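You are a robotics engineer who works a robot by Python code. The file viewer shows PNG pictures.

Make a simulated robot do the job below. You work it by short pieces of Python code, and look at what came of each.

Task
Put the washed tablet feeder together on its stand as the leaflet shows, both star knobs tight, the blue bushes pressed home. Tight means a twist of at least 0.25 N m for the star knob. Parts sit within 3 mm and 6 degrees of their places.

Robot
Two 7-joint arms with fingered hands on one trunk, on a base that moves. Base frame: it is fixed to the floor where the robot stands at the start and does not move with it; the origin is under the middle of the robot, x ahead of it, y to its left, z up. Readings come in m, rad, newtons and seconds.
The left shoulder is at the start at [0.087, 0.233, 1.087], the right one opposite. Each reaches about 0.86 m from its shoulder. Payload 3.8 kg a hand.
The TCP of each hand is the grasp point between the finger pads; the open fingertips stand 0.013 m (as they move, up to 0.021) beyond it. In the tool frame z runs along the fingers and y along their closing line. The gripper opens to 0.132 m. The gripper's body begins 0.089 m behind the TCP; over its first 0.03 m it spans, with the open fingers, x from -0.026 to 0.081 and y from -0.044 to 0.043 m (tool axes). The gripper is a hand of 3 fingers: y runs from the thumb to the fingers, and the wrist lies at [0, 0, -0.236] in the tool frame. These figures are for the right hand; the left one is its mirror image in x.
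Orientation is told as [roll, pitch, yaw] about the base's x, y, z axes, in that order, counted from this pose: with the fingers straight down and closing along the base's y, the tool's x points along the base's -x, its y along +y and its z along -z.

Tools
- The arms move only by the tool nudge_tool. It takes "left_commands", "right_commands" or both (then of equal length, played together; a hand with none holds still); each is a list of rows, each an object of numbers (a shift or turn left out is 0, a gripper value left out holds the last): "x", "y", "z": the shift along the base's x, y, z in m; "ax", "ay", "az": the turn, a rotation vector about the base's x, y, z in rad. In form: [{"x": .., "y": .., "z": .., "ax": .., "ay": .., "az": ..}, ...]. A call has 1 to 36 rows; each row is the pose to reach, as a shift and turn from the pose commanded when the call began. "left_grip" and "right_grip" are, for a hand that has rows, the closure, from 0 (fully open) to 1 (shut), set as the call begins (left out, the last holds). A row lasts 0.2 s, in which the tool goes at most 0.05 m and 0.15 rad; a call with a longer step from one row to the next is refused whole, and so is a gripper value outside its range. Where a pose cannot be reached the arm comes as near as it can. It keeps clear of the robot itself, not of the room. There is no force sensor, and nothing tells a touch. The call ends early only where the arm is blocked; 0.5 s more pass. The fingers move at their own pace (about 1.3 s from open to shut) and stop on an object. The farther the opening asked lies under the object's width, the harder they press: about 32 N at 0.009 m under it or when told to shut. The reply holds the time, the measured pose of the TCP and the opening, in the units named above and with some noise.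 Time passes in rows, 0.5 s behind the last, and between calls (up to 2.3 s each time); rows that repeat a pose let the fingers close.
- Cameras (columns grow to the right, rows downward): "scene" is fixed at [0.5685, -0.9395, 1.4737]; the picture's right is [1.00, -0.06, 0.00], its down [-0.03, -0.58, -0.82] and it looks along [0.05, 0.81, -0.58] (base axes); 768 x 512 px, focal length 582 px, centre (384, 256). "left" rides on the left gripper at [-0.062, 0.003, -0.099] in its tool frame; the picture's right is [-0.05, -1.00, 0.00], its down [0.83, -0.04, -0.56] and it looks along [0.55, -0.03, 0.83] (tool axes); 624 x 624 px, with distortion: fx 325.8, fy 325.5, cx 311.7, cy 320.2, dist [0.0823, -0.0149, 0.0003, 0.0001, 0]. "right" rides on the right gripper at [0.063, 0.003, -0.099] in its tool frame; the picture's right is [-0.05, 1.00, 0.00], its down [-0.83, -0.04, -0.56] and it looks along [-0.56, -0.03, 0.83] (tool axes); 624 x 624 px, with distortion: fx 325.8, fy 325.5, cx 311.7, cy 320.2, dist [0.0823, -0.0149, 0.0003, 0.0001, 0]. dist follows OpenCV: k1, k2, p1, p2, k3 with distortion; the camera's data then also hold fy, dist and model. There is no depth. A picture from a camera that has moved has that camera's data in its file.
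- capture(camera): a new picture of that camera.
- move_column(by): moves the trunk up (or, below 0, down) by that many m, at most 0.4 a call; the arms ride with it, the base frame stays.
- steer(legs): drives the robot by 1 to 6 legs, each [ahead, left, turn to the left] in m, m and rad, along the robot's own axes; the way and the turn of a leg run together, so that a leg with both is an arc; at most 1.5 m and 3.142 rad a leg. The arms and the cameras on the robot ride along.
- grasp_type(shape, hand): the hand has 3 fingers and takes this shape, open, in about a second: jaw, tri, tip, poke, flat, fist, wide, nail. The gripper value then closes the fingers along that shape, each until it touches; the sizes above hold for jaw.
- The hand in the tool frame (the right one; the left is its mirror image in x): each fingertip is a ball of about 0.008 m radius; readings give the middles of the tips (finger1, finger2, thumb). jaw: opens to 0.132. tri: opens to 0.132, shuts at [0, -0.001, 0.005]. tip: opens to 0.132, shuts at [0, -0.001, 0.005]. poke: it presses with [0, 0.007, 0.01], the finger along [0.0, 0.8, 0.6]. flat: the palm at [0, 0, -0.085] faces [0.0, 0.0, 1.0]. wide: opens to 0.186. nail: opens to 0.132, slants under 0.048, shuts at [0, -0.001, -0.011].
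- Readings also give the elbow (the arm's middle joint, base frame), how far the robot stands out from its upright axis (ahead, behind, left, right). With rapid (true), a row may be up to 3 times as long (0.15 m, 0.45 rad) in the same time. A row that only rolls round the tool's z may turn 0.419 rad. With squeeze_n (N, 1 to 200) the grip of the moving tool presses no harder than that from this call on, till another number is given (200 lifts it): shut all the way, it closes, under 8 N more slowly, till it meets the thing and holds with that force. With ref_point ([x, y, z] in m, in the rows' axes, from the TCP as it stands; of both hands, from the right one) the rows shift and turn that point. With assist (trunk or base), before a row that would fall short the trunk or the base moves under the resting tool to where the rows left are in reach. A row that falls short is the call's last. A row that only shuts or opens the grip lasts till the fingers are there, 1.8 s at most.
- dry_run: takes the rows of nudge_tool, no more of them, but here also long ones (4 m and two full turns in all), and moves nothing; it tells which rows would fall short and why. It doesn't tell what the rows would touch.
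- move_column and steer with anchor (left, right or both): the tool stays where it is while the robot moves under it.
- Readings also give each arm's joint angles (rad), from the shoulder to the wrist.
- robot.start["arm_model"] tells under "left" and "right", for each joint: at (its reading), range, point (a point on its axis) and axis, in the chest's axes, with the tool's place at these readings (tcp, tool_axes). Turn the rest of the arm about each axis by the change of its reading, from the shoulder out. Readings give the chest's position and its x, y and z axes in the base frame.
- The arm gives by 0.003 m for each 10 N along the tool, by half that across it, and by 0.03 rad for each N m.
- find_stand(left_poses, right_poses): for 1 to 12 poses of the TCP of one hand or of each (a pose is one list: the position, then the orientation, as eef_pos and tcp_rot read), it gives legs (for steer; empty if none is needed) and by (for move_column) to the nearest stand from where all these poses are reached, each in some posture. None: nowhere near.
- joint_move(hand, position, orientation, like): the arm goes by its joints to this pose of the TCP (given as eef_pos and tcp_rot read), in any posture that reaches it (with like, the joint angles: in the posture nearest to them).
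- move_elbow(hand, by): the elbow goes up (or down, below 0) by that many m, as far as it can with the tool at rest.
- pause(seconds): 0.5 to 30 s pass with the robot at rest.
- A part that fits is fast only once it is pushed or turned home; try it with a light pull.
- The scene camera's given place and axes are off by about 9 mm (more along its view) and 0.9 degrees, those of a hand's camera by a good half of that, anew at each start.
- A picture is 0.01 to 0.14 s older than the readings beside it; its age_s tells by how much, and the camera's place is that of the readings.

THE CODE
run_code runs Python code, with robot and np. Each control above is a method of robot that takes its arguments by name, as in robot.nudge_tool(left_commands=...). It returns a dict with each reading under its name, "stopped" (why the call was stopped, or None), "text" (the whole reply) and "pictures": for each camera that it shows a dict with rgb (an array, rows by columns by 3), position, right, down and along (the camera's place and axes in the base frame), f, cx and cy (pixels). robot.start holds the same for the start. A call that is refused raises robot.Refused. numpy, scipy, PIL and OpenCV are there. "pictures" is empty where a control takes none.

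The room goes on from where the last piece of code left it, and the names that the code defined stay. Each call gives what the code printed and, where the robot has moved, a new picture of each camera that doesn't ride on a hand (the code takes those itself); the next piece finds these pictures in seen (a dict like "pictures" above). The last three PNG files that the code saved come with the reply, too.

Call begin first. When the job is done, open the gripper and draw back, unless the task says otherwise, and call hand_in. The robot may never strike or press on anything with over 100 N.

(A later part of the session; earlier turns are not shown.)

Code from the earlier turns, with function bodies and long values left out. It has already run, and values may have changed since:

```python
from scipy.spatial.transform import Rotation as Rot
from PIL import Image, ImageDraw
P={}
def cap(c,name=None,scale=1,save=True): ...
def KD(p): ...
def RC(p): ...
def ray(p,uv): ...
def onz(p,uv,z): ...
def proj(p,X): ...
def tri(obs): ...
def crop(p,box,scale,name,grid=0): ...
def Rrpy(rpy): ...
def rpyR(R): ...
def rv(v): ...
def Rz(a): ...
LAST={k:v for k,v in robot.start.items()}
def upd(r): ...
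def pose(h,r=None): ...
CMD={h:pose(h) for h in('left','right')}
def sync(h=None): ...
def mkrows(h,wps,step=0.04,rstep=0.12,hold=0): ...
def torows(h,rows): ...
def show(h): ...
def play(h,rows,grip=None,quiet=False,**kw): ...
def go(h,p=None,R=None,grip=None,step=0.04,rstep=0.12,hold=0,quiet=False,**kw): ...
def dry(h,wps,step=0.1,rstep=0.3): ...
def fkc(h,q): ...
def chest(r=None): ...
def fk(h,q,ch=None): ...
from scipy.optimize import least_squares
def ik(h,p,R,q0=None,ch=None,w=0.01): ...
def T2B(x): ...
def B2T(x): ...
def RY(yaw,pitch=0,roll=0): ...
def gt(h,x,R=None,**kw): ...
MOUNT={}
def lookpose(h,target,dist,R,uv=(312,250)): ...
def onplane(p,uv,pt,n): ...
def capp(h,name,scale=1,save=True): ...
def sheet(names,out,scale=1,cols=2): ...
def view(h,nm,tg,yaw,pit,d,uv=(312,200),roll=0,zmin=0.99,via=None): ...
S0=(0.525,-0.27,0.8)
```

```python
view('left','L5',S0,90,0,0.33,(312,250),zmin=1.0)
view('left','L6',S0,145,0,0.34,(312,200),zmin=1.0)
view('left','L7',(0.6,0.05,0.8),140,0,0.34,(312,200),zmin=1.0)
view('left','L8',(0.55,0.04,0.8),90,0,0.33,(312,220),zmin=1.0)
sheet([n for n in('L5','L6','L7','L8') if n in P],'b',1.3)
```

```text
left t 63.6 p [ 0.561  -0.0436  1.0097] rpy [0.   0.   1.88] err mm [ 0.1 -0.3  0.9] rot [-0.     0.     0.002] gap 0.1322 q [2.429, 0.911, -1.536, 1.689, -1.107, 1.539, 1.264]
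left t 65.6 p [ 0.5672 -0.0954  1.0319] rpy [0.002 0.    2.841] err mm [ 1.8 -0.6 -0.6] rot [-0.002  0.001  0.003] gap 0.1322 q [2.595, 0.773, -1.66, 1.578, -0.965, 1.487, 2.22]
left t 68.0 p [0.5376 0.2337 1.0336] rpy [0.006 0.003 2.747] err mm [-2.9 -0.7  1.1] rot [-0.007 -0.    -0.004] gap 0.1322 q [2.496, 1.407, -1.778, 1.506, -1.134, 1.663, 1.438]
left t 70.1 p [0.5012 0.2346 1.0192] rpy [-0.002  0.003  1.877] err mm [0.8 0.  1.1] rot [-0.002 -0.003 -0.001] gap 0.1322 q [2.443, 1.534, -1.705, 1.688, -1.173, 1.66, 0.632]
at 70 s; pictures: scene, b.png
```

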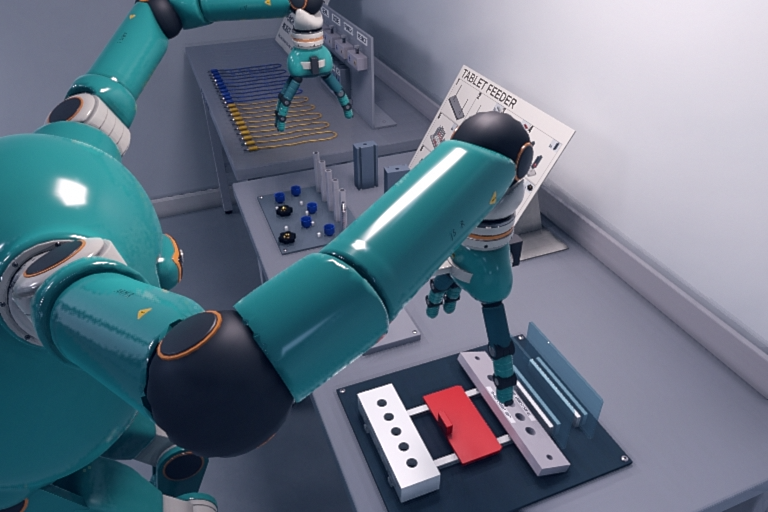

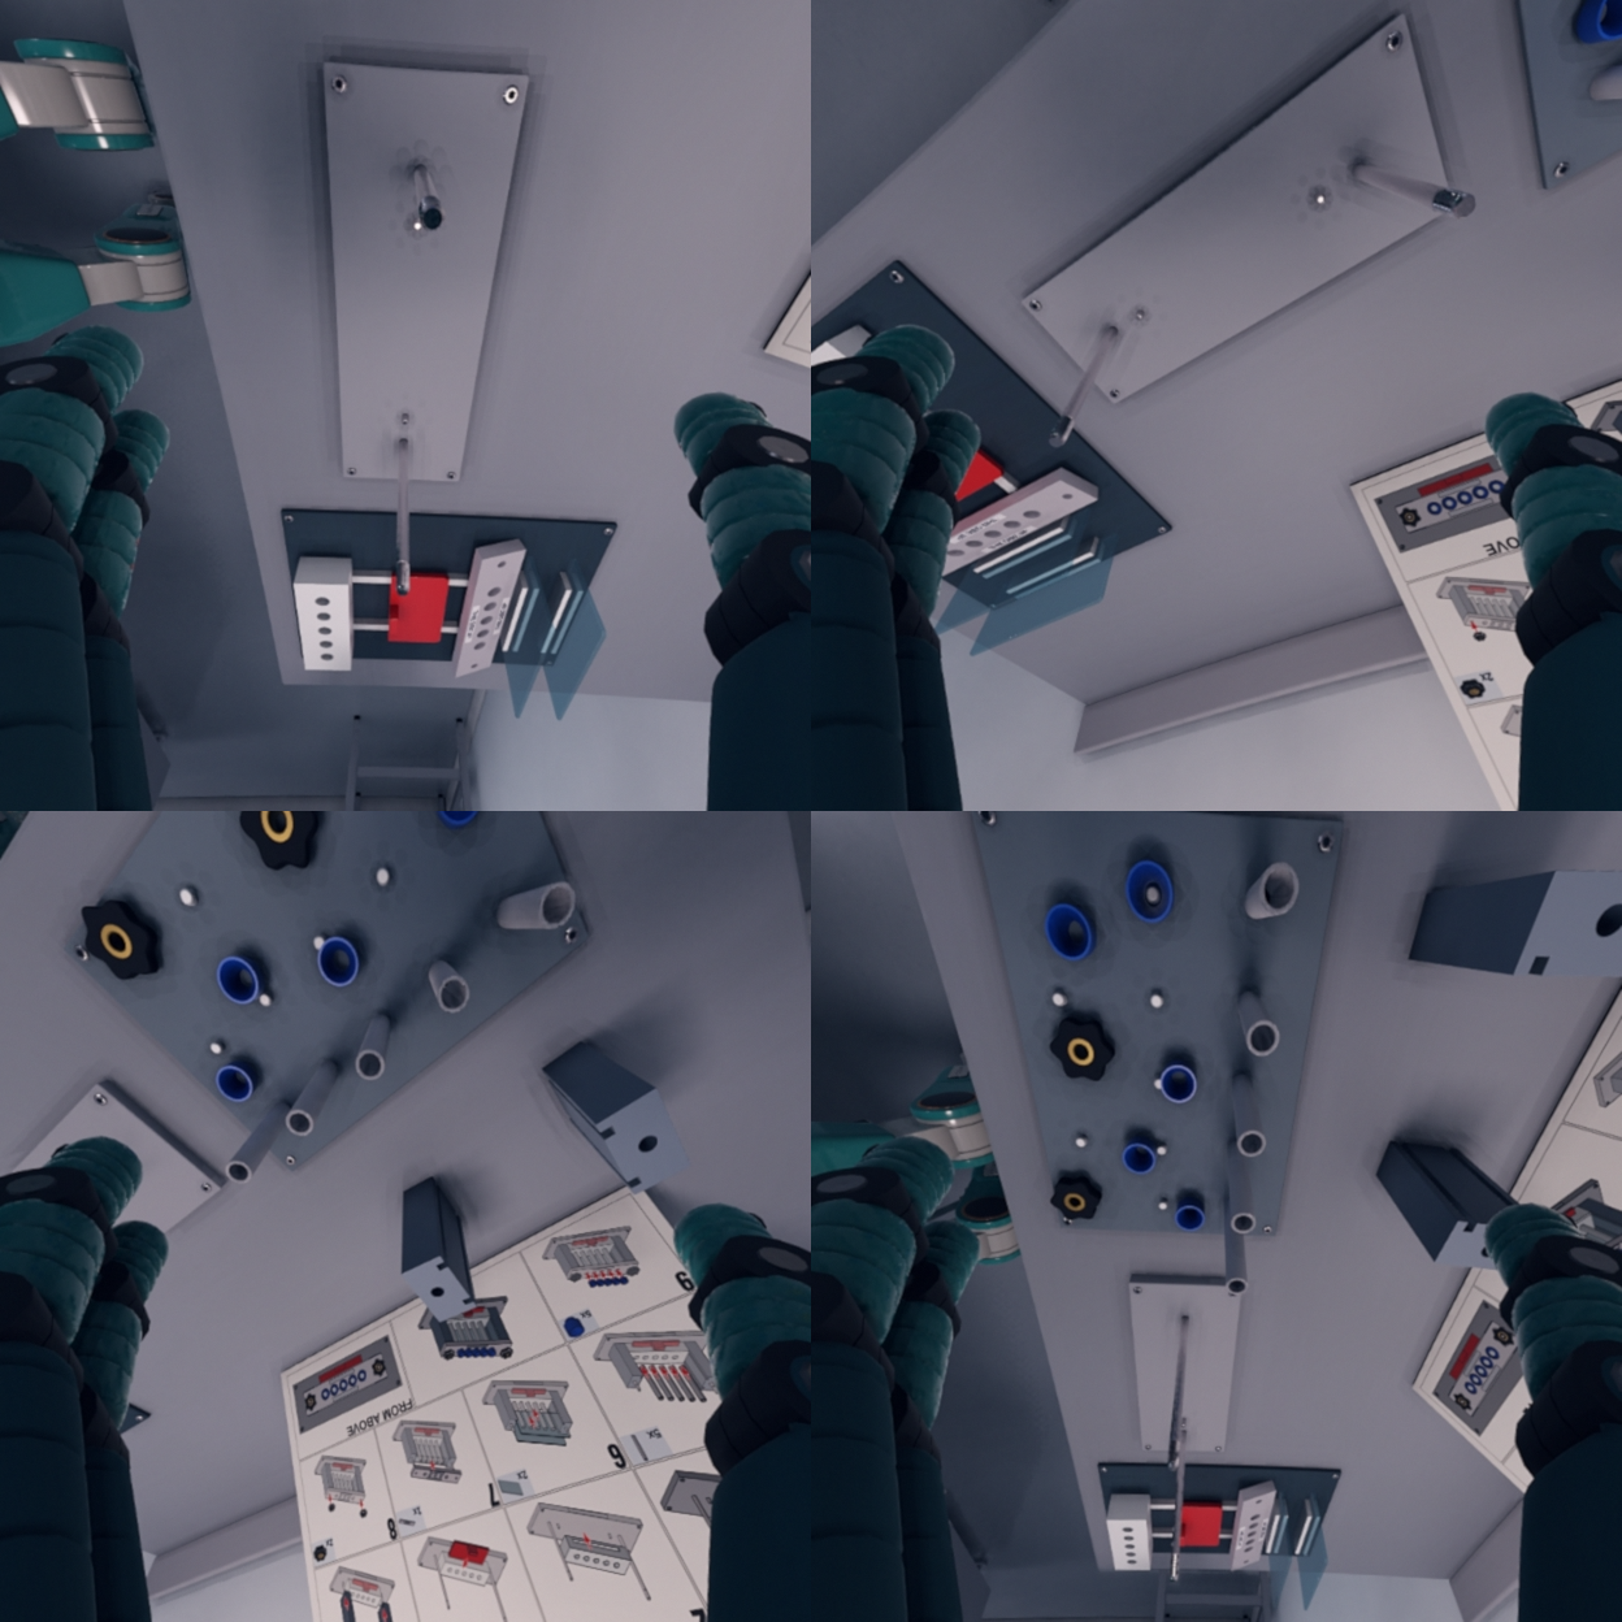

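```python
def sp(x,y): return np.array([((x%811.2)+.5)/1.3-.5,((y%811.2)+.5)/1.3-.5])
raw={
'R1':dict(sFR=(181,173),sFL=(645,149),sBR=(226,321),sBL=(607,305),rodR=(155,337),pinR=(299,254),pinL=(525,243),rBL=(200,490)),
'R2':dict(sBL=(1175,432),sFL=(1282,428),pinR=(1218,122),pinL=(1226,366),rodL=(1232,529),lBR=(1155,486),lFR=(1337,481),lFL=(1319,633)),
'R5':dict(sFR=(292,47),sBR=(215,182),sFL=(568,345),sBL=(485,413),pinR=(332,202),pinL=(477,339),rodR=(226,196),rodL=(542,462),rBL=(18,289),lBR=(512,462)),
'R6':dict(sFL=(1343,52),sBL=(1417,186),sFR=(1062,348),sBR=(1145,415),pinL=(1301,207),pinR=(1155,341),rodL=(1413,202),rodR=(1093,465),rFL=(947,344),rBL=(1210,535),lBR=(1539,129)),
'R3':dict(sFL=(324,942),sBL=(481,932),sFR=(369,1291),sBR=(465,1287),rodL=(402,1063),rodR=(419,1401),pinR=(415,1238),rFL=(315,1339),rBL=(628,1332)),
'R4':dict(sBL=(1073,876),sBR=(1399,1120),sFR=(1323,1204),rodL=(1023,1025),rodR=(1382,1240),pinL=(1135,1019),pinR=(1301,1128),lFR=(906,1032),rFL=(1336,1278)),
'T1':dict(rFL=(133,91),rBL=(701,55),rFR=(250,446),rBR=(597,435)),
'T2':dict(rFR=(955,88),rFL=(1480,60),rBR=(1090,525),rBL=(1370,517),sFR=(1586,200)),
'T3':dict(rBR=(222,1151),rBL=(600,1134)),
'T4':dict(rBR=(913,826),rBL=(1049,1224),rFL=(1404,1211),sBR=(1232,1282),sFR=(1325,1280)),
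'L1':dict(lBL=(170,42),lBR=(638,75),lFL=(235,350),lFR=(551,365),sBL=(753,139),sFL=(678,301)),
'L2':dict(lFR=(1384,26),lFL=(1302,422)),
'L3':dict(sFR=(615,902),sBL=(279,1184),sFL=(373,1233),lBR=(222,1223),lFR=(388,1299),pinR=(482,968),pinL=(364,1155),rodR=(598,908),rodL=(320,1296)),
'L4':dict(sBL=(1001,962),sBR=(1449,988),sFL=(1034,1113),sFR=(1403,1131),lBR=(863,892),lFR=(961,1172),rFL=(1464,1205),pinL=(1114,1055),pinR=(1332,1065),rodL=(978,1129),rodR=(1474,1151)),
'L5':dict(sFL=(339,84),sBL=(511,95),sFR=(351,471),sBR=(451,476),pinL=(417,226),pinR=(405,419),rodL=(432,218),rodR=(403,591),rFL=(289,519),rBL=(608,531)),
'L6':dict(sFL=(1394,41),sFR=(1035,304),sBR=(1114,393),pinL=(1320,199),pinR=(1140,315),rodL=(1465,205),rodR=(1056,440),rFL=(897,276),rBL=(1162,528),lBR=(1561,169)),
'L7':dict(lFR=(82,953),lBL=(570,935),lBR=(290,1160),sFL=(100,1098),sBL=(207,1186)),
'L8':dict(lBL=(1326,842),lBR=(1268,1229),sFL=(1138,1290),rFL=(1105,1469)),
}
from scipy import ndimage as ndi
def gray(p): return p['rgb'].astype(float).mean(2)
def refine_dark(p,uv,rad=1.8):
    g=gray(p); xs=np.arange(-rad,rad+.01,0.1); X,Y=np.meshgrid(xs,xs)
    G=ndi.gaussian_filter(g,0.9)
    v=ndi.map_coordinates(G,[uv[1]+Y,uv[0]+X],order=3,mode='nearest'); v[X**2+Y**2>rad**2]=1e9
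    i=np.unravel_index(v.argmin(),v.shape); return uv+np.array([X[i],Y[i]])
OBS={n:{k:(refine_dark(P[n],sp(*v)) if k[:3] not in('rod','pin') else sp(*v)) for k,v in d.items()} for n,d in raw.items()}
def patches(items,name,r=10,sc=6,cols=13):
    W=(2*r+1)*sc; S=Image.new('RGB',(W*cols,W*((len(items)+cols-1)//cols)))
    for i,(n,k,uv) in enumerate(items):
        x,y=int(round(uv[0])),int(round(uv[1]))
        im=Image.fromarray(P[n]['rgb']).crop((x-r,y-r,x+r+1,y+r+1)).resize((W,W),Image.BICUBIC); d=ImageDraw.Draw(im)
        cx,cy=(uv[0]-x+r+.5)*sc,(uv[1]-y+r+.5)*sc
        d.line([cx-3,cy,cx+3,cy],fill='red'); d.line([cx,cy-3,cx,cy+3],fill='red'); d.text((1,1),n+' '+k,fill='yellow')
        S.paste(im,((i%cols)*W,(i//cols)*W))
    S.save(name+'.png')
patches([(n,k,uv) for n,d in OBS.items() for k,uv in d.items()],'a')
CAL={'left':np.zeros(6),'right':np.zeros(6)}
def corr(p,c=None,e=None):
    c=CAL[p['h']] if c is None else c
    q=dict(p); R=RC(p); U,_,Vt=np.linalg.svd(R); R=U@Vt
    q['position']=np.array(p['position'])+R@c[:3]; R=R@rv(c[3:6])
    if e is not None: q['position']=q['position']+e[:3]; R=rv(e[3:])@R
    q['right'],q['down'],q['along']=R.T
    return q
def BA(OBS,perview=False):
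    keys=sorted({k for d in OBS.values() for k in d}); names=list(OBS)
    X0=np.array([tri([(P[n],d[k]) for n,d in OBS.items() if k in d])[0] for k in keys])
    def f(x):
        X=dict(zip(keys,x[12:12+3*len(keys)].reshape(-1,3))); E=x[12+3*len(keys):].reshape(-1,6); out=[]
        for i,(n,d) in enumerate(OBS.items()):
            q=corr(P[n],x[:6] if P[n]['h']=='left' else x[6:12],E[i] if perview else None)
            out.append((proj(q,np.array([X[k] for k in d]))-np.array(list(d.values()))).ravel()/0.4)
        if perview: out.append((E/np.array([.0004]*3+[.001]*3)).ravel())
        out.append(x[:12]/np.array(([.005]*3+[.01]*3)*2))
        return np.concatenate(out)
    x0=np.r_[np.zeros(12),X0.ravel(),np.zeros(6*len(names) if perview else 0)]
    sol=least_squares(f,x0,loss='soft_l1',x_scale=0.001)
    return sol,keys
sol,keys=BA(OBS)
print(sol.x[:6],sol.x[6:12],np.sqrt(np.mean(sol.fun**2))*.4)
print(np.sqrt(np.diag(np.linalg.inv(sol.jac.T@sol.jac)))[:12])
for k,X in zip(keys,sol.x[12:].reshape(-1,3)): print(k,B2T(X))
i=0
for n,d in OBS.items():
    m=2*len(d); print(n,np.round(sol.fun[i:i+m].reshape(-1,2).mean(0)*.4,2),np.round(np.abs(sol.fun[i:i+m]).max()*.4,2)); i+=m
```

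```text
[-0.0031 -0.0028  0.0087 -0.0071 -0.0046  0.0059] [-0.0044  0.0068 -0.0082  0.0069  0.001  -0.0012] 1.082144650288888
[0.0004 0.0039 0.006  0.0014 0.001  0.0007 0.0003 0.004  0.0059 0.0012 0.0009 0.0007]
lBL [0.596  0.1699 0.8082]
lBR [ 0.5942 -0.0713  0.8103]
lFL [0.4278 0.1705 0.8109]
lFR [ 0.426  -0.0702  0.8104]
pinL [ 0.5246 -0.2     0.8223]
pinR [ 0.5241 -0.3423  0.8199]
rBL [ 0.7305 -0.475   0.8108]
rBR [ 0.7285 -0.7295  0.8108]
rFL [ 0.4157 -0.4734  0.8106]
rFR [ 0.4141 -0.7278  0.81  ]
rodL [ 0.5247 -0.1743  0.9536]
rodR [ 0.5237 -0.3682  0.9537]
sBL [ 0.5688 -0.139   0.8188]
sBR [ 0.5675 -0.4038  0.8177]
sFL [ 0.4808 -0.1382  0.8189]
sFR [ 0.4793 -0.4029  0.8184]
R1 [-2.26  0.16] 5.07
R2 [0.74 0.19] 1.92
R5 [0.27 1.21] 1.89
R6 [1.16 0.06] 3.83
R3 [-0.13 -0.16] 3.76
R4 [-0.27 -1.44] 2.18
T1 [-0.66  0.21] 0.91
T2 [0.2  0.12] 0.74
T3 [-0.34  0.5 ] 0.82
T4 [0.09 0.02] 0.57
L1 [ 0.14 -0.02] 0.51
L2 [-0.1  -0.61] 0.86
L3 [ 0.75 -0.34] 2.03
L4 [ 0.14 -0.07] 1.53
L5 [-0.25  0.48] 1.61
L6 [-1.87  0.46] 5.4
L7 [ 1.19 -0.77] 1.71
L8 [-0.63  1.54] 4.69
at 70 s; pictures: a.png
```

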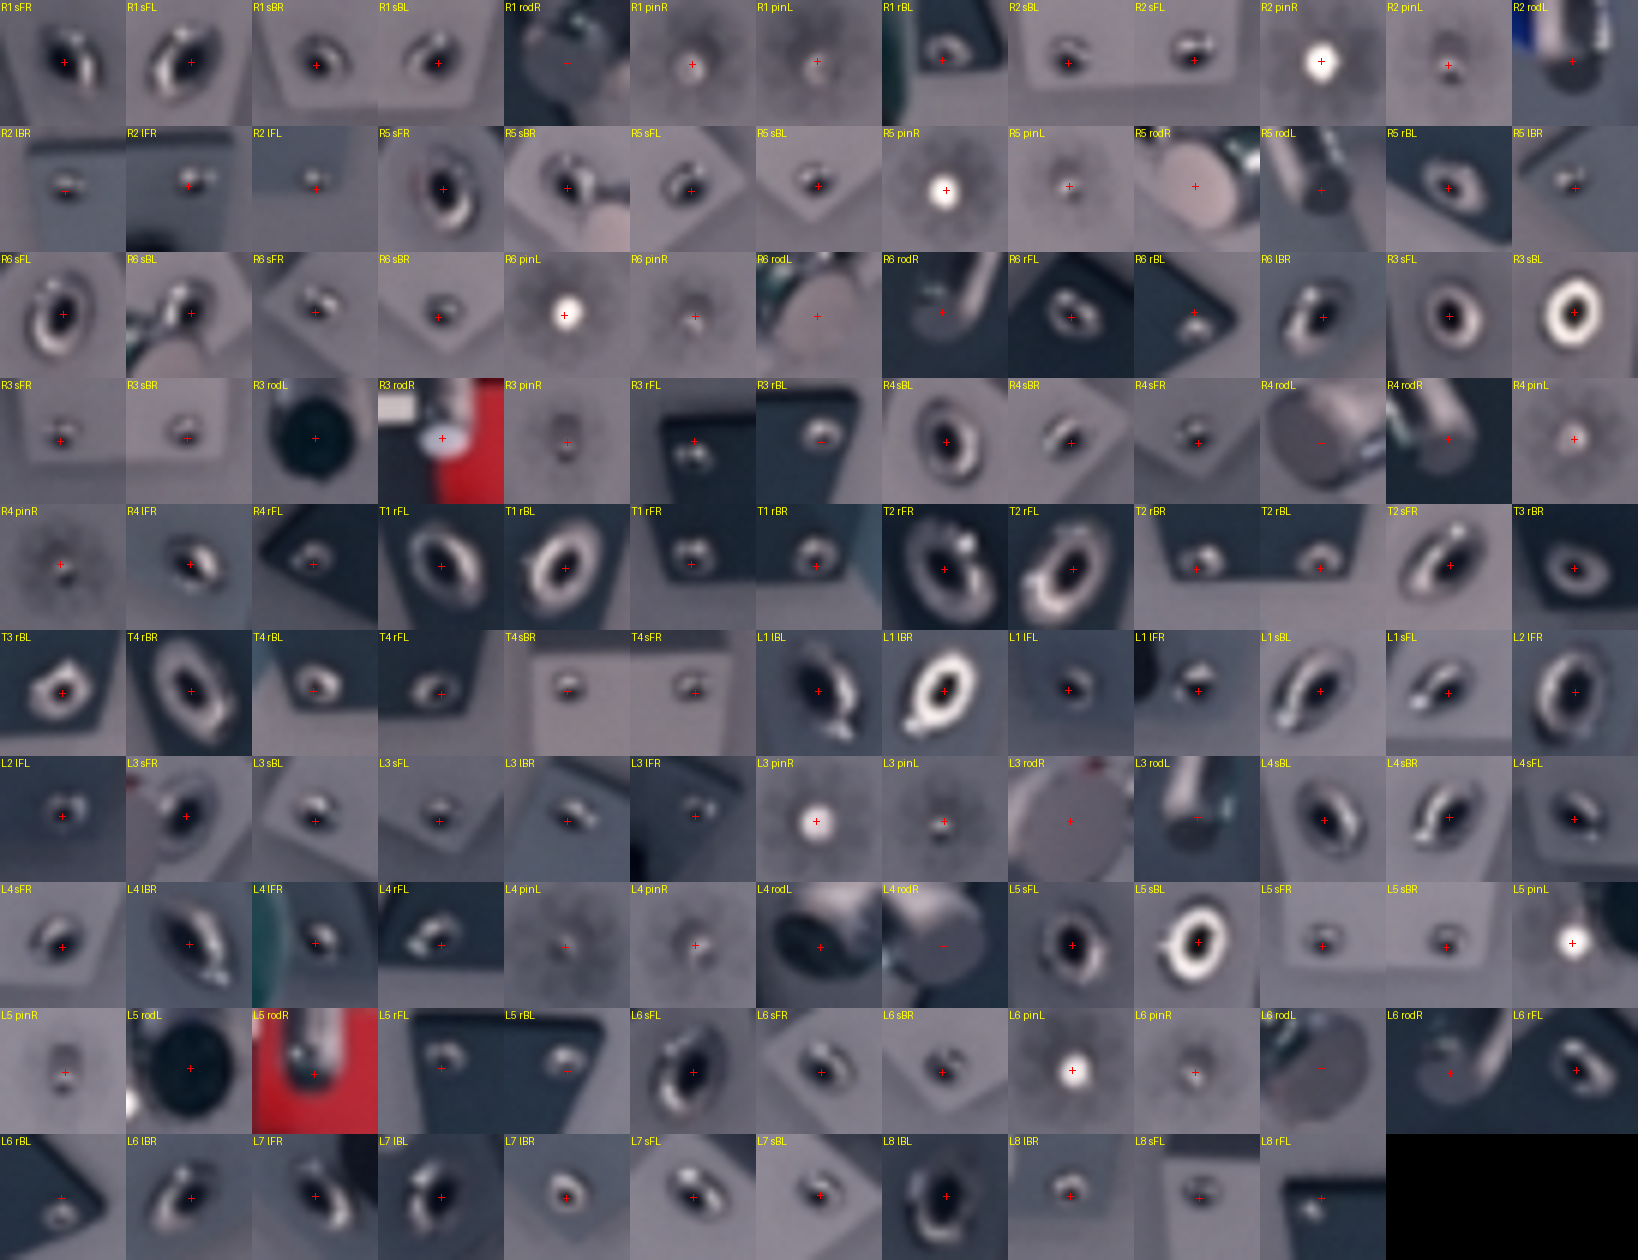

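```python
for n in OBS:
    p=P[n]; pp,RR=p['tcp']; t,Rm=MOUNT[p['h']]
    print(n,p['age_s'],np.round((p['position']-(pp+RR@t))*1000,1),np.round(Rot.from_matrix(RC(p)@(RR@Rm).T).as_rotvec()*1000,1))
for n,k in(('R6','rBL'),('R3','rFL'),('L6','rBL'),('L8','rFL'),('L5','rFL'),('L5','rBL'),('L3','rodL'),('R2','rodL')): del OBS[n][k]
sol,keys=BA(OBS,True)
print(sol.x[:6],sol.x[6:12],np.sqrt(np.mean(sol.fun**2))*.4)
E=sol.x[12+3*len(keys):].reshape(-1,6)
i=0
for (n,d),e in zip(OBS.items(),E):
    m=2*len(d); print(n,np.round(e*1000,1),np.round(np.abs(sol.fun[i:i+m]).max()*.4,2)); i+=m
```

```text
R1 0.034 [-1.3  1.8 -1.9] [-3.5  0.4 -2.2]
R2 0.043 [-2.5 -0.2  0.3] [-2.2 -1.4 -0.2]
R5 0.015 [-2.5 -0.9 -0.2] [-4.2  0.4 -1.9]
R6 0.022 [-0.2 -1.7  0.3] [-0.7  2.9  0.1]
R3 0.044 [ 0.3  0.5 -0.8] [1.9 0.5 0.4]
R4 0.033 [-1.6 -1.2  0.7] [ 2.1 -1.4  0.2]
T1 0.038 [-0.4  0.8 -0.9] [-0.5  0.8 -1.2]
T2 0.047 [-1.4 -0.3  1.5] [-0.6  2.5 -3.7]
T3 0.017 [-1.4 -0.2 -1.6] [2.6 0.7 0.3]
T4 0.026 [-1.7 -1.4  0.4] [-0.3 -0.6 -1.5]
L1 0.039 [ 0.3 -1.4  0.3] [ 3.4 -0.6 -0.2]
L2 0.014 [-1.3 -0.6  0.7] [ 0.9 -0.8  1.9]
L3 0.02 [ 0.1 -1.7 -1.6] [ 3.3  0.8 -0.7]
L4 0.025 [ 0.1 -0.6 -0.9] [ 0.7  2.  -0.2]
L5 0.017 [ 0.1  2.1 -0.1] [-1.7  0.9 -0.5]
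L6 0.039 [-2.1  1.3  1.2] [ 0.4 -0.7 -1.1]
L7 0.045 [-0.3 -0.1  1.8] [-1.5  0.7  1.9]
L8 0.017 [-1.6  2.1 -1.3] [-2.3  0.3  0.2]
[-0.0027 -0.0041  0.0105 -0.0074 -0.0051  0.0038] [-0.0047  0.0064 -0.0067  0.0083  0.0015 -0.0011] 0.3012187125275367
R1 [ 0.2 -1.2  1.  -0.2  0.3 -1.3] 0.63
R2 [-0.5  0.1 -0.1  0.1  0.6  0.2] 1.14
R5 [-0.1  0.7  0.1  1.2 -0.6 -1.5] 0.41
R6 [ 0.   0.8 -0.2  0.8 -0.3  0.5] 0.64
R3 [-0.2  0.8  0.3  0.3  0.3  0.8] 0.67
R4 [ 0.3  1.  -0.3  0.8 -1.4  0.3] 0.58
T1 [-0.1 -0.4 -0.1 -0.3  0.7 -0.4] 0.46
T2 [ 0.2  0.1 -0.2 -0.  -0.4  1.1] 0.34
T3 [ 0.  -0.2  0.3 -0.3 -0.2 -0.2] 0.41
T4 [-0.   0.1 -0.2 -0.2  0.1 -0.1] 0.45
L1 [ 0.  -0.1  0.2 -0.1  0.1 -0.1] 0.3
L2 [ 0.1 -0.1 -0.  -0.2 -0.2  0.1] 0.07
L3 [-0.2 -0.3 -0.  -0.5 -0.3 -0.1] 1.16
L4 [ 0.4  0.1  0.7 -0.   0.7 -0.6] 0.72
L5 [-0.2 -0.4  0.  -0.5 -0.4 -0. ] 0.34
L6 [ 0.2 -1.  -0.6 -0.7  0.9  0.4] 0.45
L7 [-0.2  0.6 -0.3  1.7  0.2 -0.1] 0.56
L8 [ 0.  -0.3  0.  -0.7 -0.   0.2] 0.23
at 70 s; pictures: none, as the robot has not moved
```

```python
gt('left',(0.55,0.0,1.02),RY(45))
for i in range(8):
    c=cap('left',save=False); r=upd(robot.pause(seconds=0.5)); pp,RR=pose('left'); t,Rm=MOUNT['left']
    print(r['time'],np.round((pp-CMD['left'][0])*1000,1),r['left_tcp_rot'],np.round((c['position']-RR@t-CMD['left'][0])*1000,1),c['along'],r['chest position'],r['robot x, y, heading'])
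```

```text
left t 72.0 p [0.5253 0.1659 1.0204] rpy [ 0.002 -0.002  1.09 ] err mm [ 1.  -0.4  0.4] rot [ 0.003  0.001 -0.003] gap 0.1322 q [2.396, 1.391, -1.604, 1.723, -1.157, 1.651, 0.033]
72.5 [ 1.1 -0.6  0.4] [0.0, -0.001, 1.095] [1.4 0.3 0.4] [-0.2311 -0.5022 -0.8333] [0.1637, -0.219, 1.0782] [0.1224, -0.234, 0.311]
73.0 [ 1.1 -0.5  0.4] [0.0, -0.001, 1.095] [1.2 0.3 0.4] [-0.2295 -0.5035 -0.8329] [0.1637, -0.219, 1.0782] [0.1224, -0.234, 0.311]
73.5 [ 1.1 -0.5  0.4] [0.0, -0.001, 1.095] [ 0.4 -0.1  1.6] [-0.2281 -0.5036 -0.8333] [0.1637, -0.219, 1.0782] [0.1224, -0.234, 0.311]
74.0 [ 1.  -0.5  0.4] [0.0, -0.001, 1.095] [0.4 0.  1.6] [-0.2281 -0.5036 -0.8334] [0.1637, -0.219, 1.0782] [0.1224, -0.234, 0.311]
74.5 [ 1.1 -0.5  0.4] [0.0, -0.001, 1.095] [0.4 0.  1.6] [-0.2281 -0.5036 -0.8333] [0.1637, -0.219, 1.0782] [0.1224, -0.234, 0.311]
75.0 [ 1.1 -0.5  0.4] [0.0, -0.001, 1.095] [ 0.4 -0.1  1.6] [-0.2281 -0.5035 -0.8334] [0.1637, -0.219, 1.0782] [0.1224, -0.234, 0.311]
75.5 [ 1.1 -0.5  0.4] [0.0, -0.001, 1.095] [ 0.4 -0.1  1.6] [-0.2281 -0.5036 -0.8334] [0.1637, -0.219, 1.0782] [0.1224, -0.234, 0.311]
76.0 [ 1.1 -0.5  0.4] [0.0, -0.001, 1.095] [ 0.4 -0.1  1.6] [-0.2281 -0.5036 -0.8333] [0.1637, -0.219, 1.0782] [0.1224, -0.234, 0.311]
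at 76 s; pictures: scene
```

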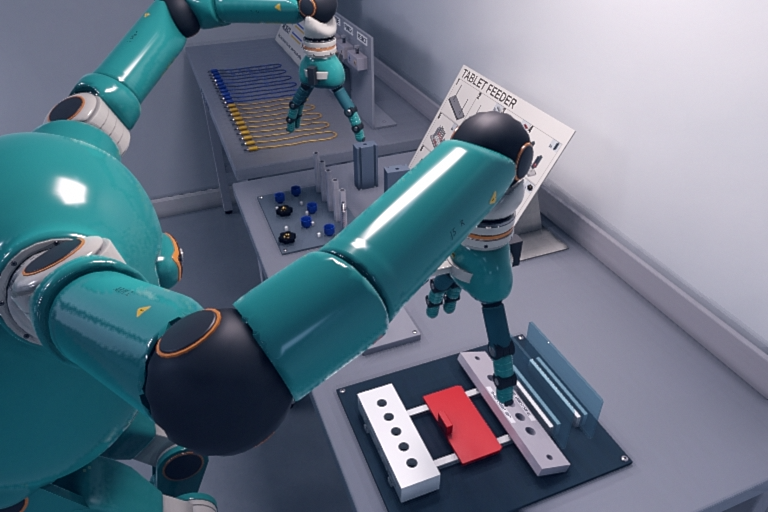

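```python
VW={'R1':('right',S0,0,.3,(312,190),.99),'R2':('right',S0,90,.3,(312,200),.99),'R5':('right',S0,45,.34,(312,210),.99),'R6':('right',S0,-40,.34,(312,210),.99),'R3':('right',S0,-90,.33,(312,260),.99),'R4':('right',S0,-145,.34,(312,200),.99),
'T1':('right',(0.57,-0.6,0.8),-90,.33,(312,230),.99),'T2':('right',(0.5,-0.6,0.8),0,.28,(312,200),.96),'T3':('right',(0.66,-0.6,0.8),0,.28,(312,170),.96),'T4':('right',(0.57,-0.6,0.8),90,.33,(312,200),.96),
'L1':('left',(0.5,0.04,0.8),0,.32,(312,200),1),'L2':('left',(0.5,0.04,0.8),-90,.32,(312,200),1),'L3':('left',S0,-60,.34,(312,200),1),'L4':('left',S0,0,.33,(312,190),1),'L5':('left',S0,90,.33,(312,250),1),'L6':('left',S0,145,.34,(312,200),1),'L7':('left',(0.6,0.05,0.8),140,.34,(312,200),1),'L8':('left',(0.55,0.04,0.8),90,.33,(312,220),1)}
for n,(h,tg,yaw,d,uv,zm) in VW.items():
    R=RY(yaw); x=lookpose(h,tg,d,R,uv); x[2]=max(x[2],zm); P[n]['cmd']=(T2B(x),R); P[n]['cam0']=(P[n]['position'].copy(),RC(P[n]))
def ortho(R):
    U,_,Vt=np.linalg.svd(R); return U@Vt
def blend(p,w):
    t,Rm=MOUNT[p['h']]
    ps=[p['cmd'][0]+p['cmd'][1]@t,p['tcp'][0]+p['tcp'][1]@t,p['cam0'][0]]; Rs=[p['cmd'][1]@Rm,p['tcp'][1]@Rm,p['cam0'][1]]
    p['position']=sum(a*b for a,b in zip(w,ps)); p['right'],p['down'],p['along']=ortho(sum(a*b for a,b in zip(w,Rs))).T
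for w in[(1,0,0),(0,1,0),(0,0,1),(0,.5,.5),(.33,.33,.34),(.5,.25,.25),(.7,.15,.15)]:
    for n in VW: blend(P[n],w)
    sol,keys=BA(OBS); print(w,round(sol.cost,1),sol.x[:12]*1000)
```

```text
(1, 0, 0) 335.5 [-2.225  -4.4063  9.5311 -7.6562 -8.0748  0.5435 -4.1573  6.1329 -6.9026 11.1031  0.7411 -3.9773]
(0, 1, 0) 252.7 [-2.3585 -3.5568  9.298  -5.5408 -4.531   2.1311 -3.1301  6.9729 -7.089  10.5144 -1.6953 -2.7447]
(0, 0, 1) 263.1 [-3.626  -3.634  11.0375 -5.1846 -3.0211  6.3014 -4.7556  5.7612 -5.9955  8.1451  1.9499 -0.9409]
(0, 0.5, 0.5) 173.1 [-2.7725 -4.1961 10.6576 -6.0545 -4.5229  3.826  -4.0818  5.9968 -6.1782  9.057   0.5148 -1.5396]
(0.33, 0.33, 0.34) 162.3 [-2.4986 -5.6079 12.257  -6.4679 -6.3753  2.6848 -4.1016  4.5784 -4.4928  9.5532  0.6991 -2.6538]
(0.5, 0.25, 0.25) 188.1 [-2.4509 -5.5759 11.9912 -6.7216 -6.8288  2.1651 -4.1608  4.6024 -4.6994  9.8709  0.8772 -3.1781]
(0.7, 0.15, 0.15) 236.8 [-2.3535 -5.4148 11.4705 -7.1091 -7.3991  1.4425 -4.1839  4.8914 -5.1222 10.4068  0.9072 -3.5862]
at 76 s; pictures: none, as the robot has not moved
```

```python
W3=(.3,.35,.35)
for n in VW: blend(P[n],W3)
def capp(h,name,scale=1,save=False,wait=True):
    r1=pose(h)
    if wait: upd(robot.pause(seconds=0.6))
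    p=cap(h,name,scale,save); p['h']=h; p['tcp']=pose(h); p['cmd']=CMD[h]; p['cam0']=(p['position'].copy(),RC(p)); p['tips']=np.array(LAST[h+'_fingertips'])
    blend(p,W3); return p
view('left','L9',S0,0,-35,0.33,(312,330),zmin=1.0)
view('left','L10',S0,90,0,0.33,(312,330),roll=-30,zmin=1.0)
view('left','L11',S0,90,-0,0.33,(312,150),roll=20,zmin=1.0)
view('left','L12',(0.62,0.05,0.8),20,-30,0.33,(312,300),zmin=1.0)
sheet([n for n in('L9','L10','L11','L12') if n in P],'b',1.3)
```

```text
left t 78.4 p [ 0.5898 -0.0906  1.0137] rpy [-0.003 -0.607  0.313] err mm [ 2.3 -1.1 -0.3] rot [-0.004  0.003  0.004] gap 0.1322 q [2.548, 0.815, -1.569, 2.042, -1.676, 1.426, 0.223]
left t 82.9 p [ 0.4583 -0.0015  0.9999] rpy [-0.517  0.     1.885] err mm [ 2.5  1.6 -0.1] rot [-0.002  0.006  0.007] gap 0.1322 q [1.902, 0.991, -0.744, 2.508, -1.613, 2.011, 1.843]
L11 [ 0.6045 -0.2968  1.0157] left hand would fall short: row 3 (row 3: joint 6 at its end (1 is at the shoulder); short by 0.006 m and 0.017 rad; no clear posture reaches the last pose from here; it does with the base 0.1 m ahead and 0.0 to the left; it does with the tool turned by [-0.105, -0.227, 0.07] rad about the base axes
left t 86.2 p [0.5703 0.2381 1.0143] rpy [ 0.004 -0.52   0.652] err mm [0.9 0.7 0.3] rot [ 0.001  0.005 -0.002] gap 0.1322 q [1.85, 1.47, -0.967, 1.948, -1.794, 1.644, -0.333]
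at 87 s; pictures: scene, b.png
```

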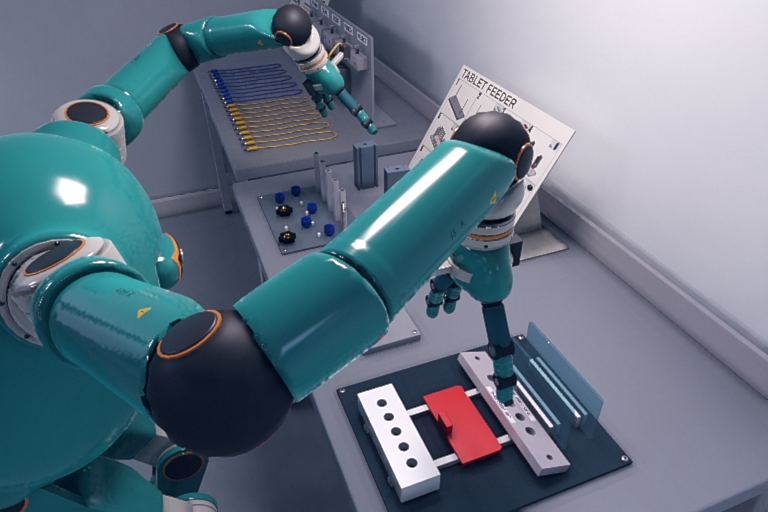

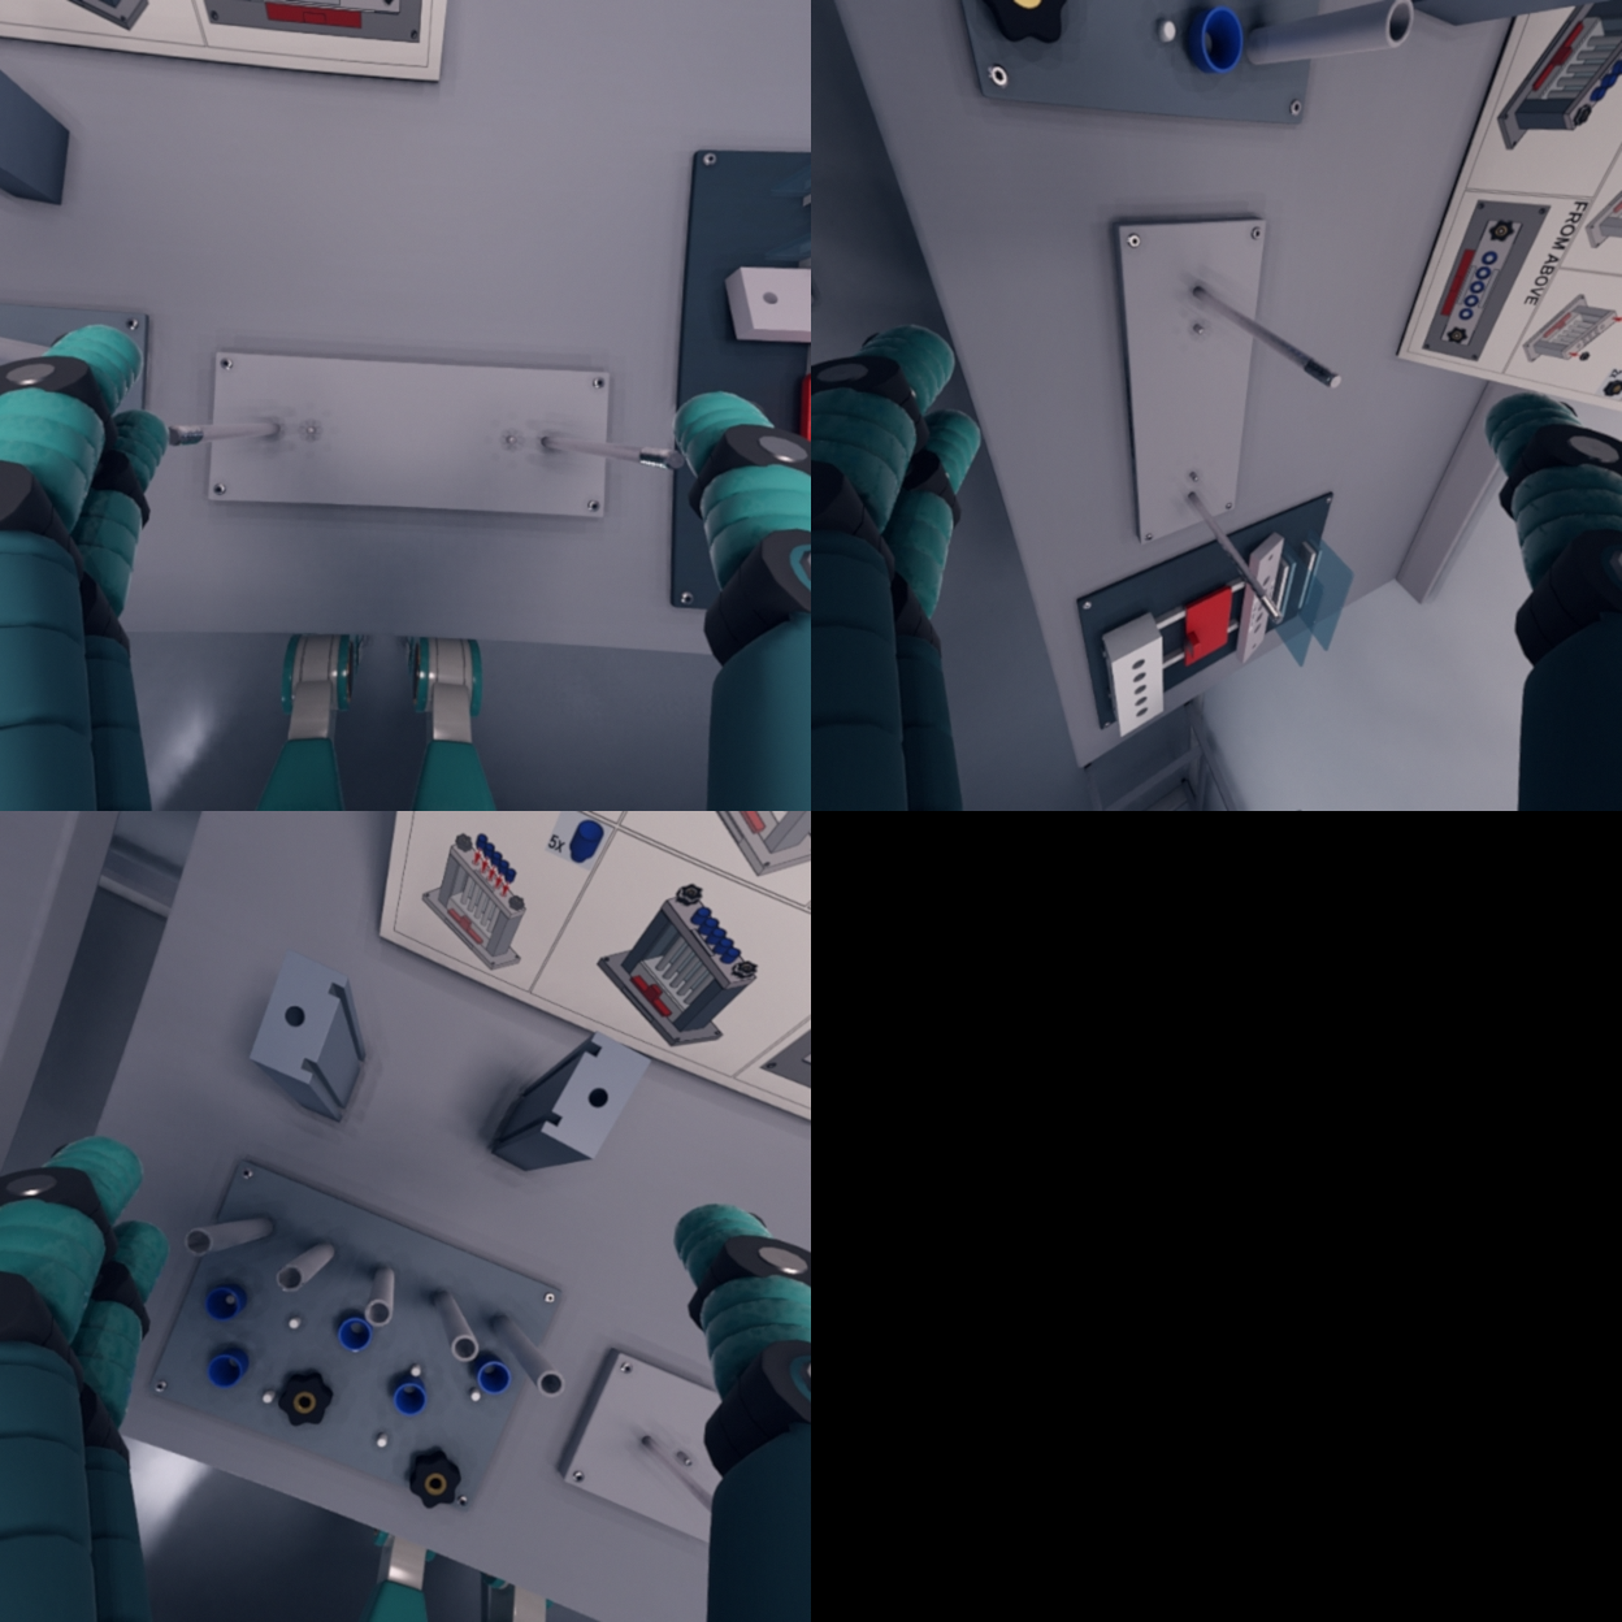

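```python
gt('left',(0.52,0.1,1.05),RY(0,-15))
view('right','R7',S0,0,-45,0.30,(312,120),zmin=0.98)
view('right','R8',S0,-70,0,0.33,(312,250),roll=-30,zmin=0.99)
view('right','T5',(0.44,-0.6,0.83),0,-40,0.2,(312,200),zmin=0.93)
view('right','T6',(0.49,-0.6,0.83),-80,0,0.24,(312,230),roll=25,zmin=0.95)
sheet([n for n in('R7','R8','T5','T6') if n in P],'a',1.3)
```

```text
left t 88.0 p [0.4677 0.2525 1.0492] rpy [-0.005 -0.263  0.302] err mm [ 2.3 -0.1 -0.8] rot [-0.004 -0.003 -0.006] gap 0.1322 q [1.82, 1.747, -0.841, 1.936, -1.337, 1.702, -0.867]
R7 [ 0.419  -0.2722  0.98  ] right hand would fall short: row 3, 4 (row 3: joint 4 at its end (1 is at the shoulder); short by 0.046 m and 0.087 rad; another posture of the arm reaches the last pose; with assist the robot looks for a place from which the rows are in reach)
right fingertips at the last pose, as now bent (base fr
R8 [ 0.6052 -0.178   0.99  ] right hand would fall short: row 5 (row 5: joint 6 at its end (1 is at the shoulder); short by 0.088 m and 0.244 rad; no clear posture reaches the last pose from here; it does with the base 0.2 m ahead and 0.0 to the left; with assist the robot looks for a place from which the rows are in reach)
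rig
T5 [ 0.3907 -0.6003  0.93  ] right hand would fall short: row 2, 3 (row 2: joint 4 at its end (1 is at the shoulder); short by 0.004 m and 0.017 rad; the last pose is in reach with the trunk moved by -0.2 m; with assist the robot looks for a place from which the rows are in reach)
right fingertips at the last pose, as now bent 
right t 92.1 p [ 0.5957 -0.4384  0.9488] rpy [ 0.441  0.001 -1.089] err mm [ 0.5 -1.3 -1.2] rot [ 0.003 -0.004  0.   ] gap 0.1316 q [1.501, 2.265, -0.951, 2.51, 1.738, -0.953, 0.639]
at 93 s; pictures: scene, a.png
```

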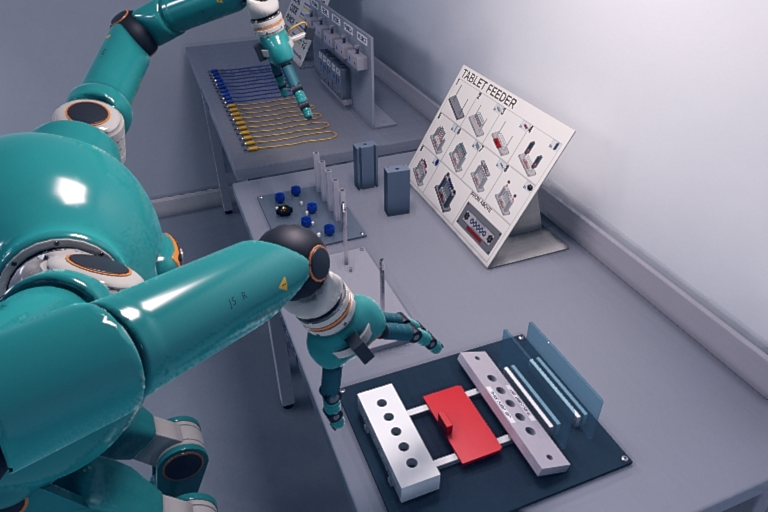

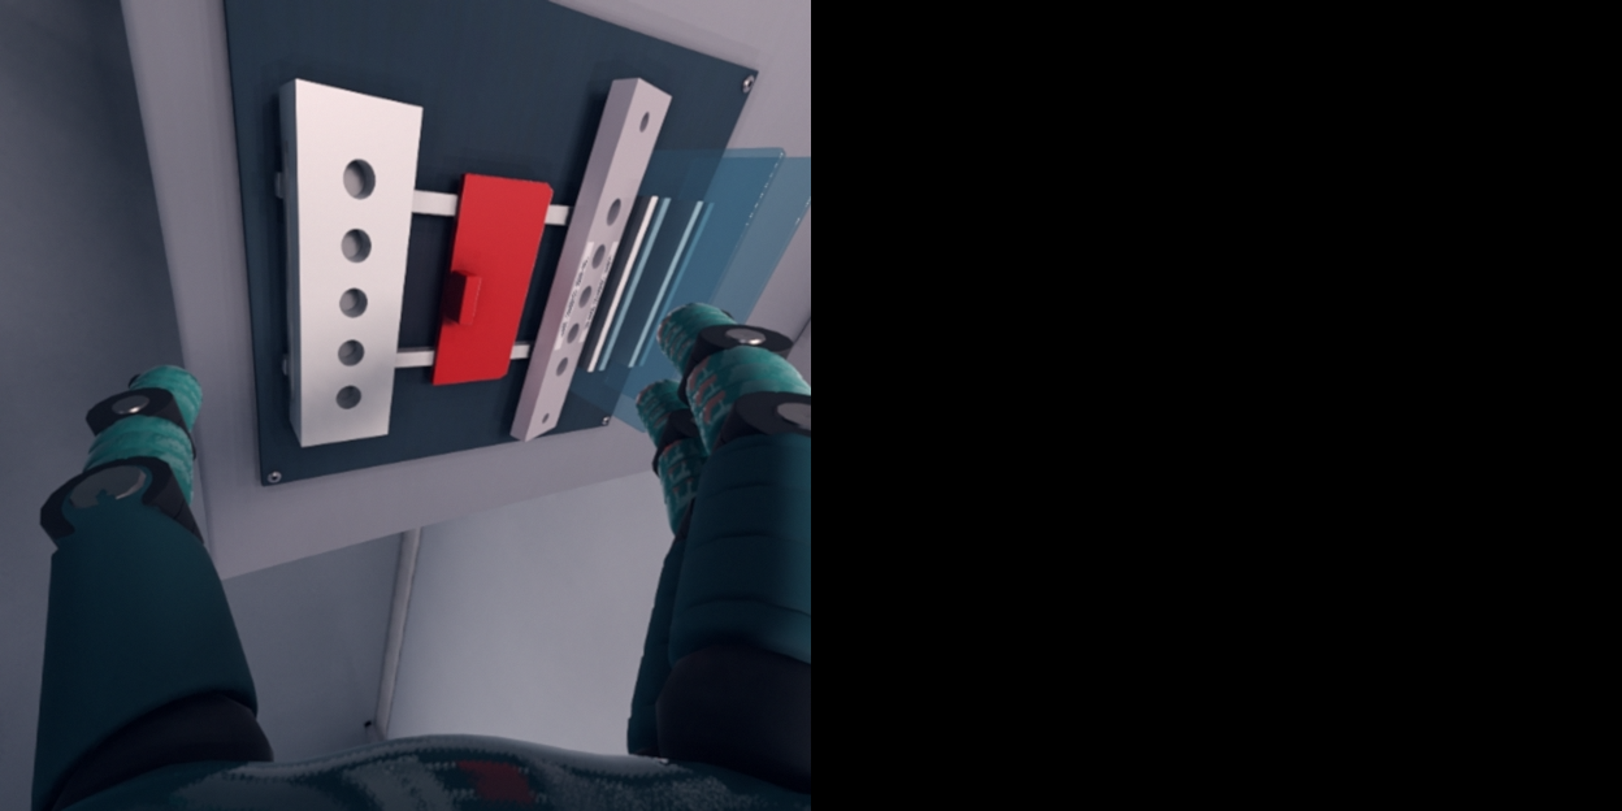

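```python
gt('right',(0.47,-0.62,0.96),RY(0))
view('right','T5',(0.44,-0.62,0.83),0,-8,0.2,(312,290),zmin=0.88)
gt('right',(0.52,-0.55,1.0),RY(0))
view('right','R7',S0,0,-22,0.30,(312,120),zmin=0.98)
view('right','R8',S0,0,0,0.33,(312,200),roll=35,zmin=1.01)
view('right','R9',S0,80,0,0.33,(312,200),roll=-25,zmin=1.01)
sheet([n for n in('T5','R7','R8','R9') if n in P],'a',1.3)
```

```text
right t 95.8 p [ 0.6356 -0.4476  0.9592] rpy [ 0.    -0.002  0.309] err mm [ 0.1  1.3 -0.8] rot [ 0.001 -0.002  0.002] gap 0.1316 q [1.557, 1.78, -0.826, 2.033, 1.876, -1.674, -0.846]
right t 97.1 p [ 0.5644 -0.465   0.9015] rpy [ 0.001 -0.14   0.308] err mm [-0.7  3.9  0. ] rot [ 0.001 -0.     0.001] gap 0.1316 q [1.485, 2.128, -1.011, 2.454, 1.782, -1.211, -0.778]
right t 99.1 p [ 0.6616 -0.3646  0.9987] rpy [-0.003 -0.001  0.312] err mm [-0.4  2.4 -1.3] rot [-0.003 -0.002  0.005] gap 0.1316 q [1.778, 1.45, -0.84, 1.866, 1.82, -1.888, -0.665]
right t 101.3 p [ 0.5551 -0.1084  1.0057] rpy [-0.002 -0.383  0.31 ] err mm [-0.9  0.8  0.4] rot [-0.002  0.     0.002] gap 0.1316 q [2.201, 0.815, -1.138, 2.04, 1.546, -1.747, 0.136]
right t 103.9 p [ 0.6057 -0.2222  1.0094] rpy [ 0.613 -0.001  0.305] err mm [-0.6  1.2 -0.6] rot [ 0.002 -0.    -0.002] gap 0.1316 q [1.67, 1.419, -0.782, 1.958, 2.11, -1.326, -0.574]
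right t 108.0 p [ 0.4925 -0.125   1.0089] rpy [-0.437  0.003  1.703] err mm [ 2.5  0.7 -1.1] rot [-0.003 -0.001 -0.   ] gap 0.1316 q [2.396, 0.754, -1.246, 2.189, 1.672, -1.737, -1.011]
at 109 s; pictures: scene, a.png
```

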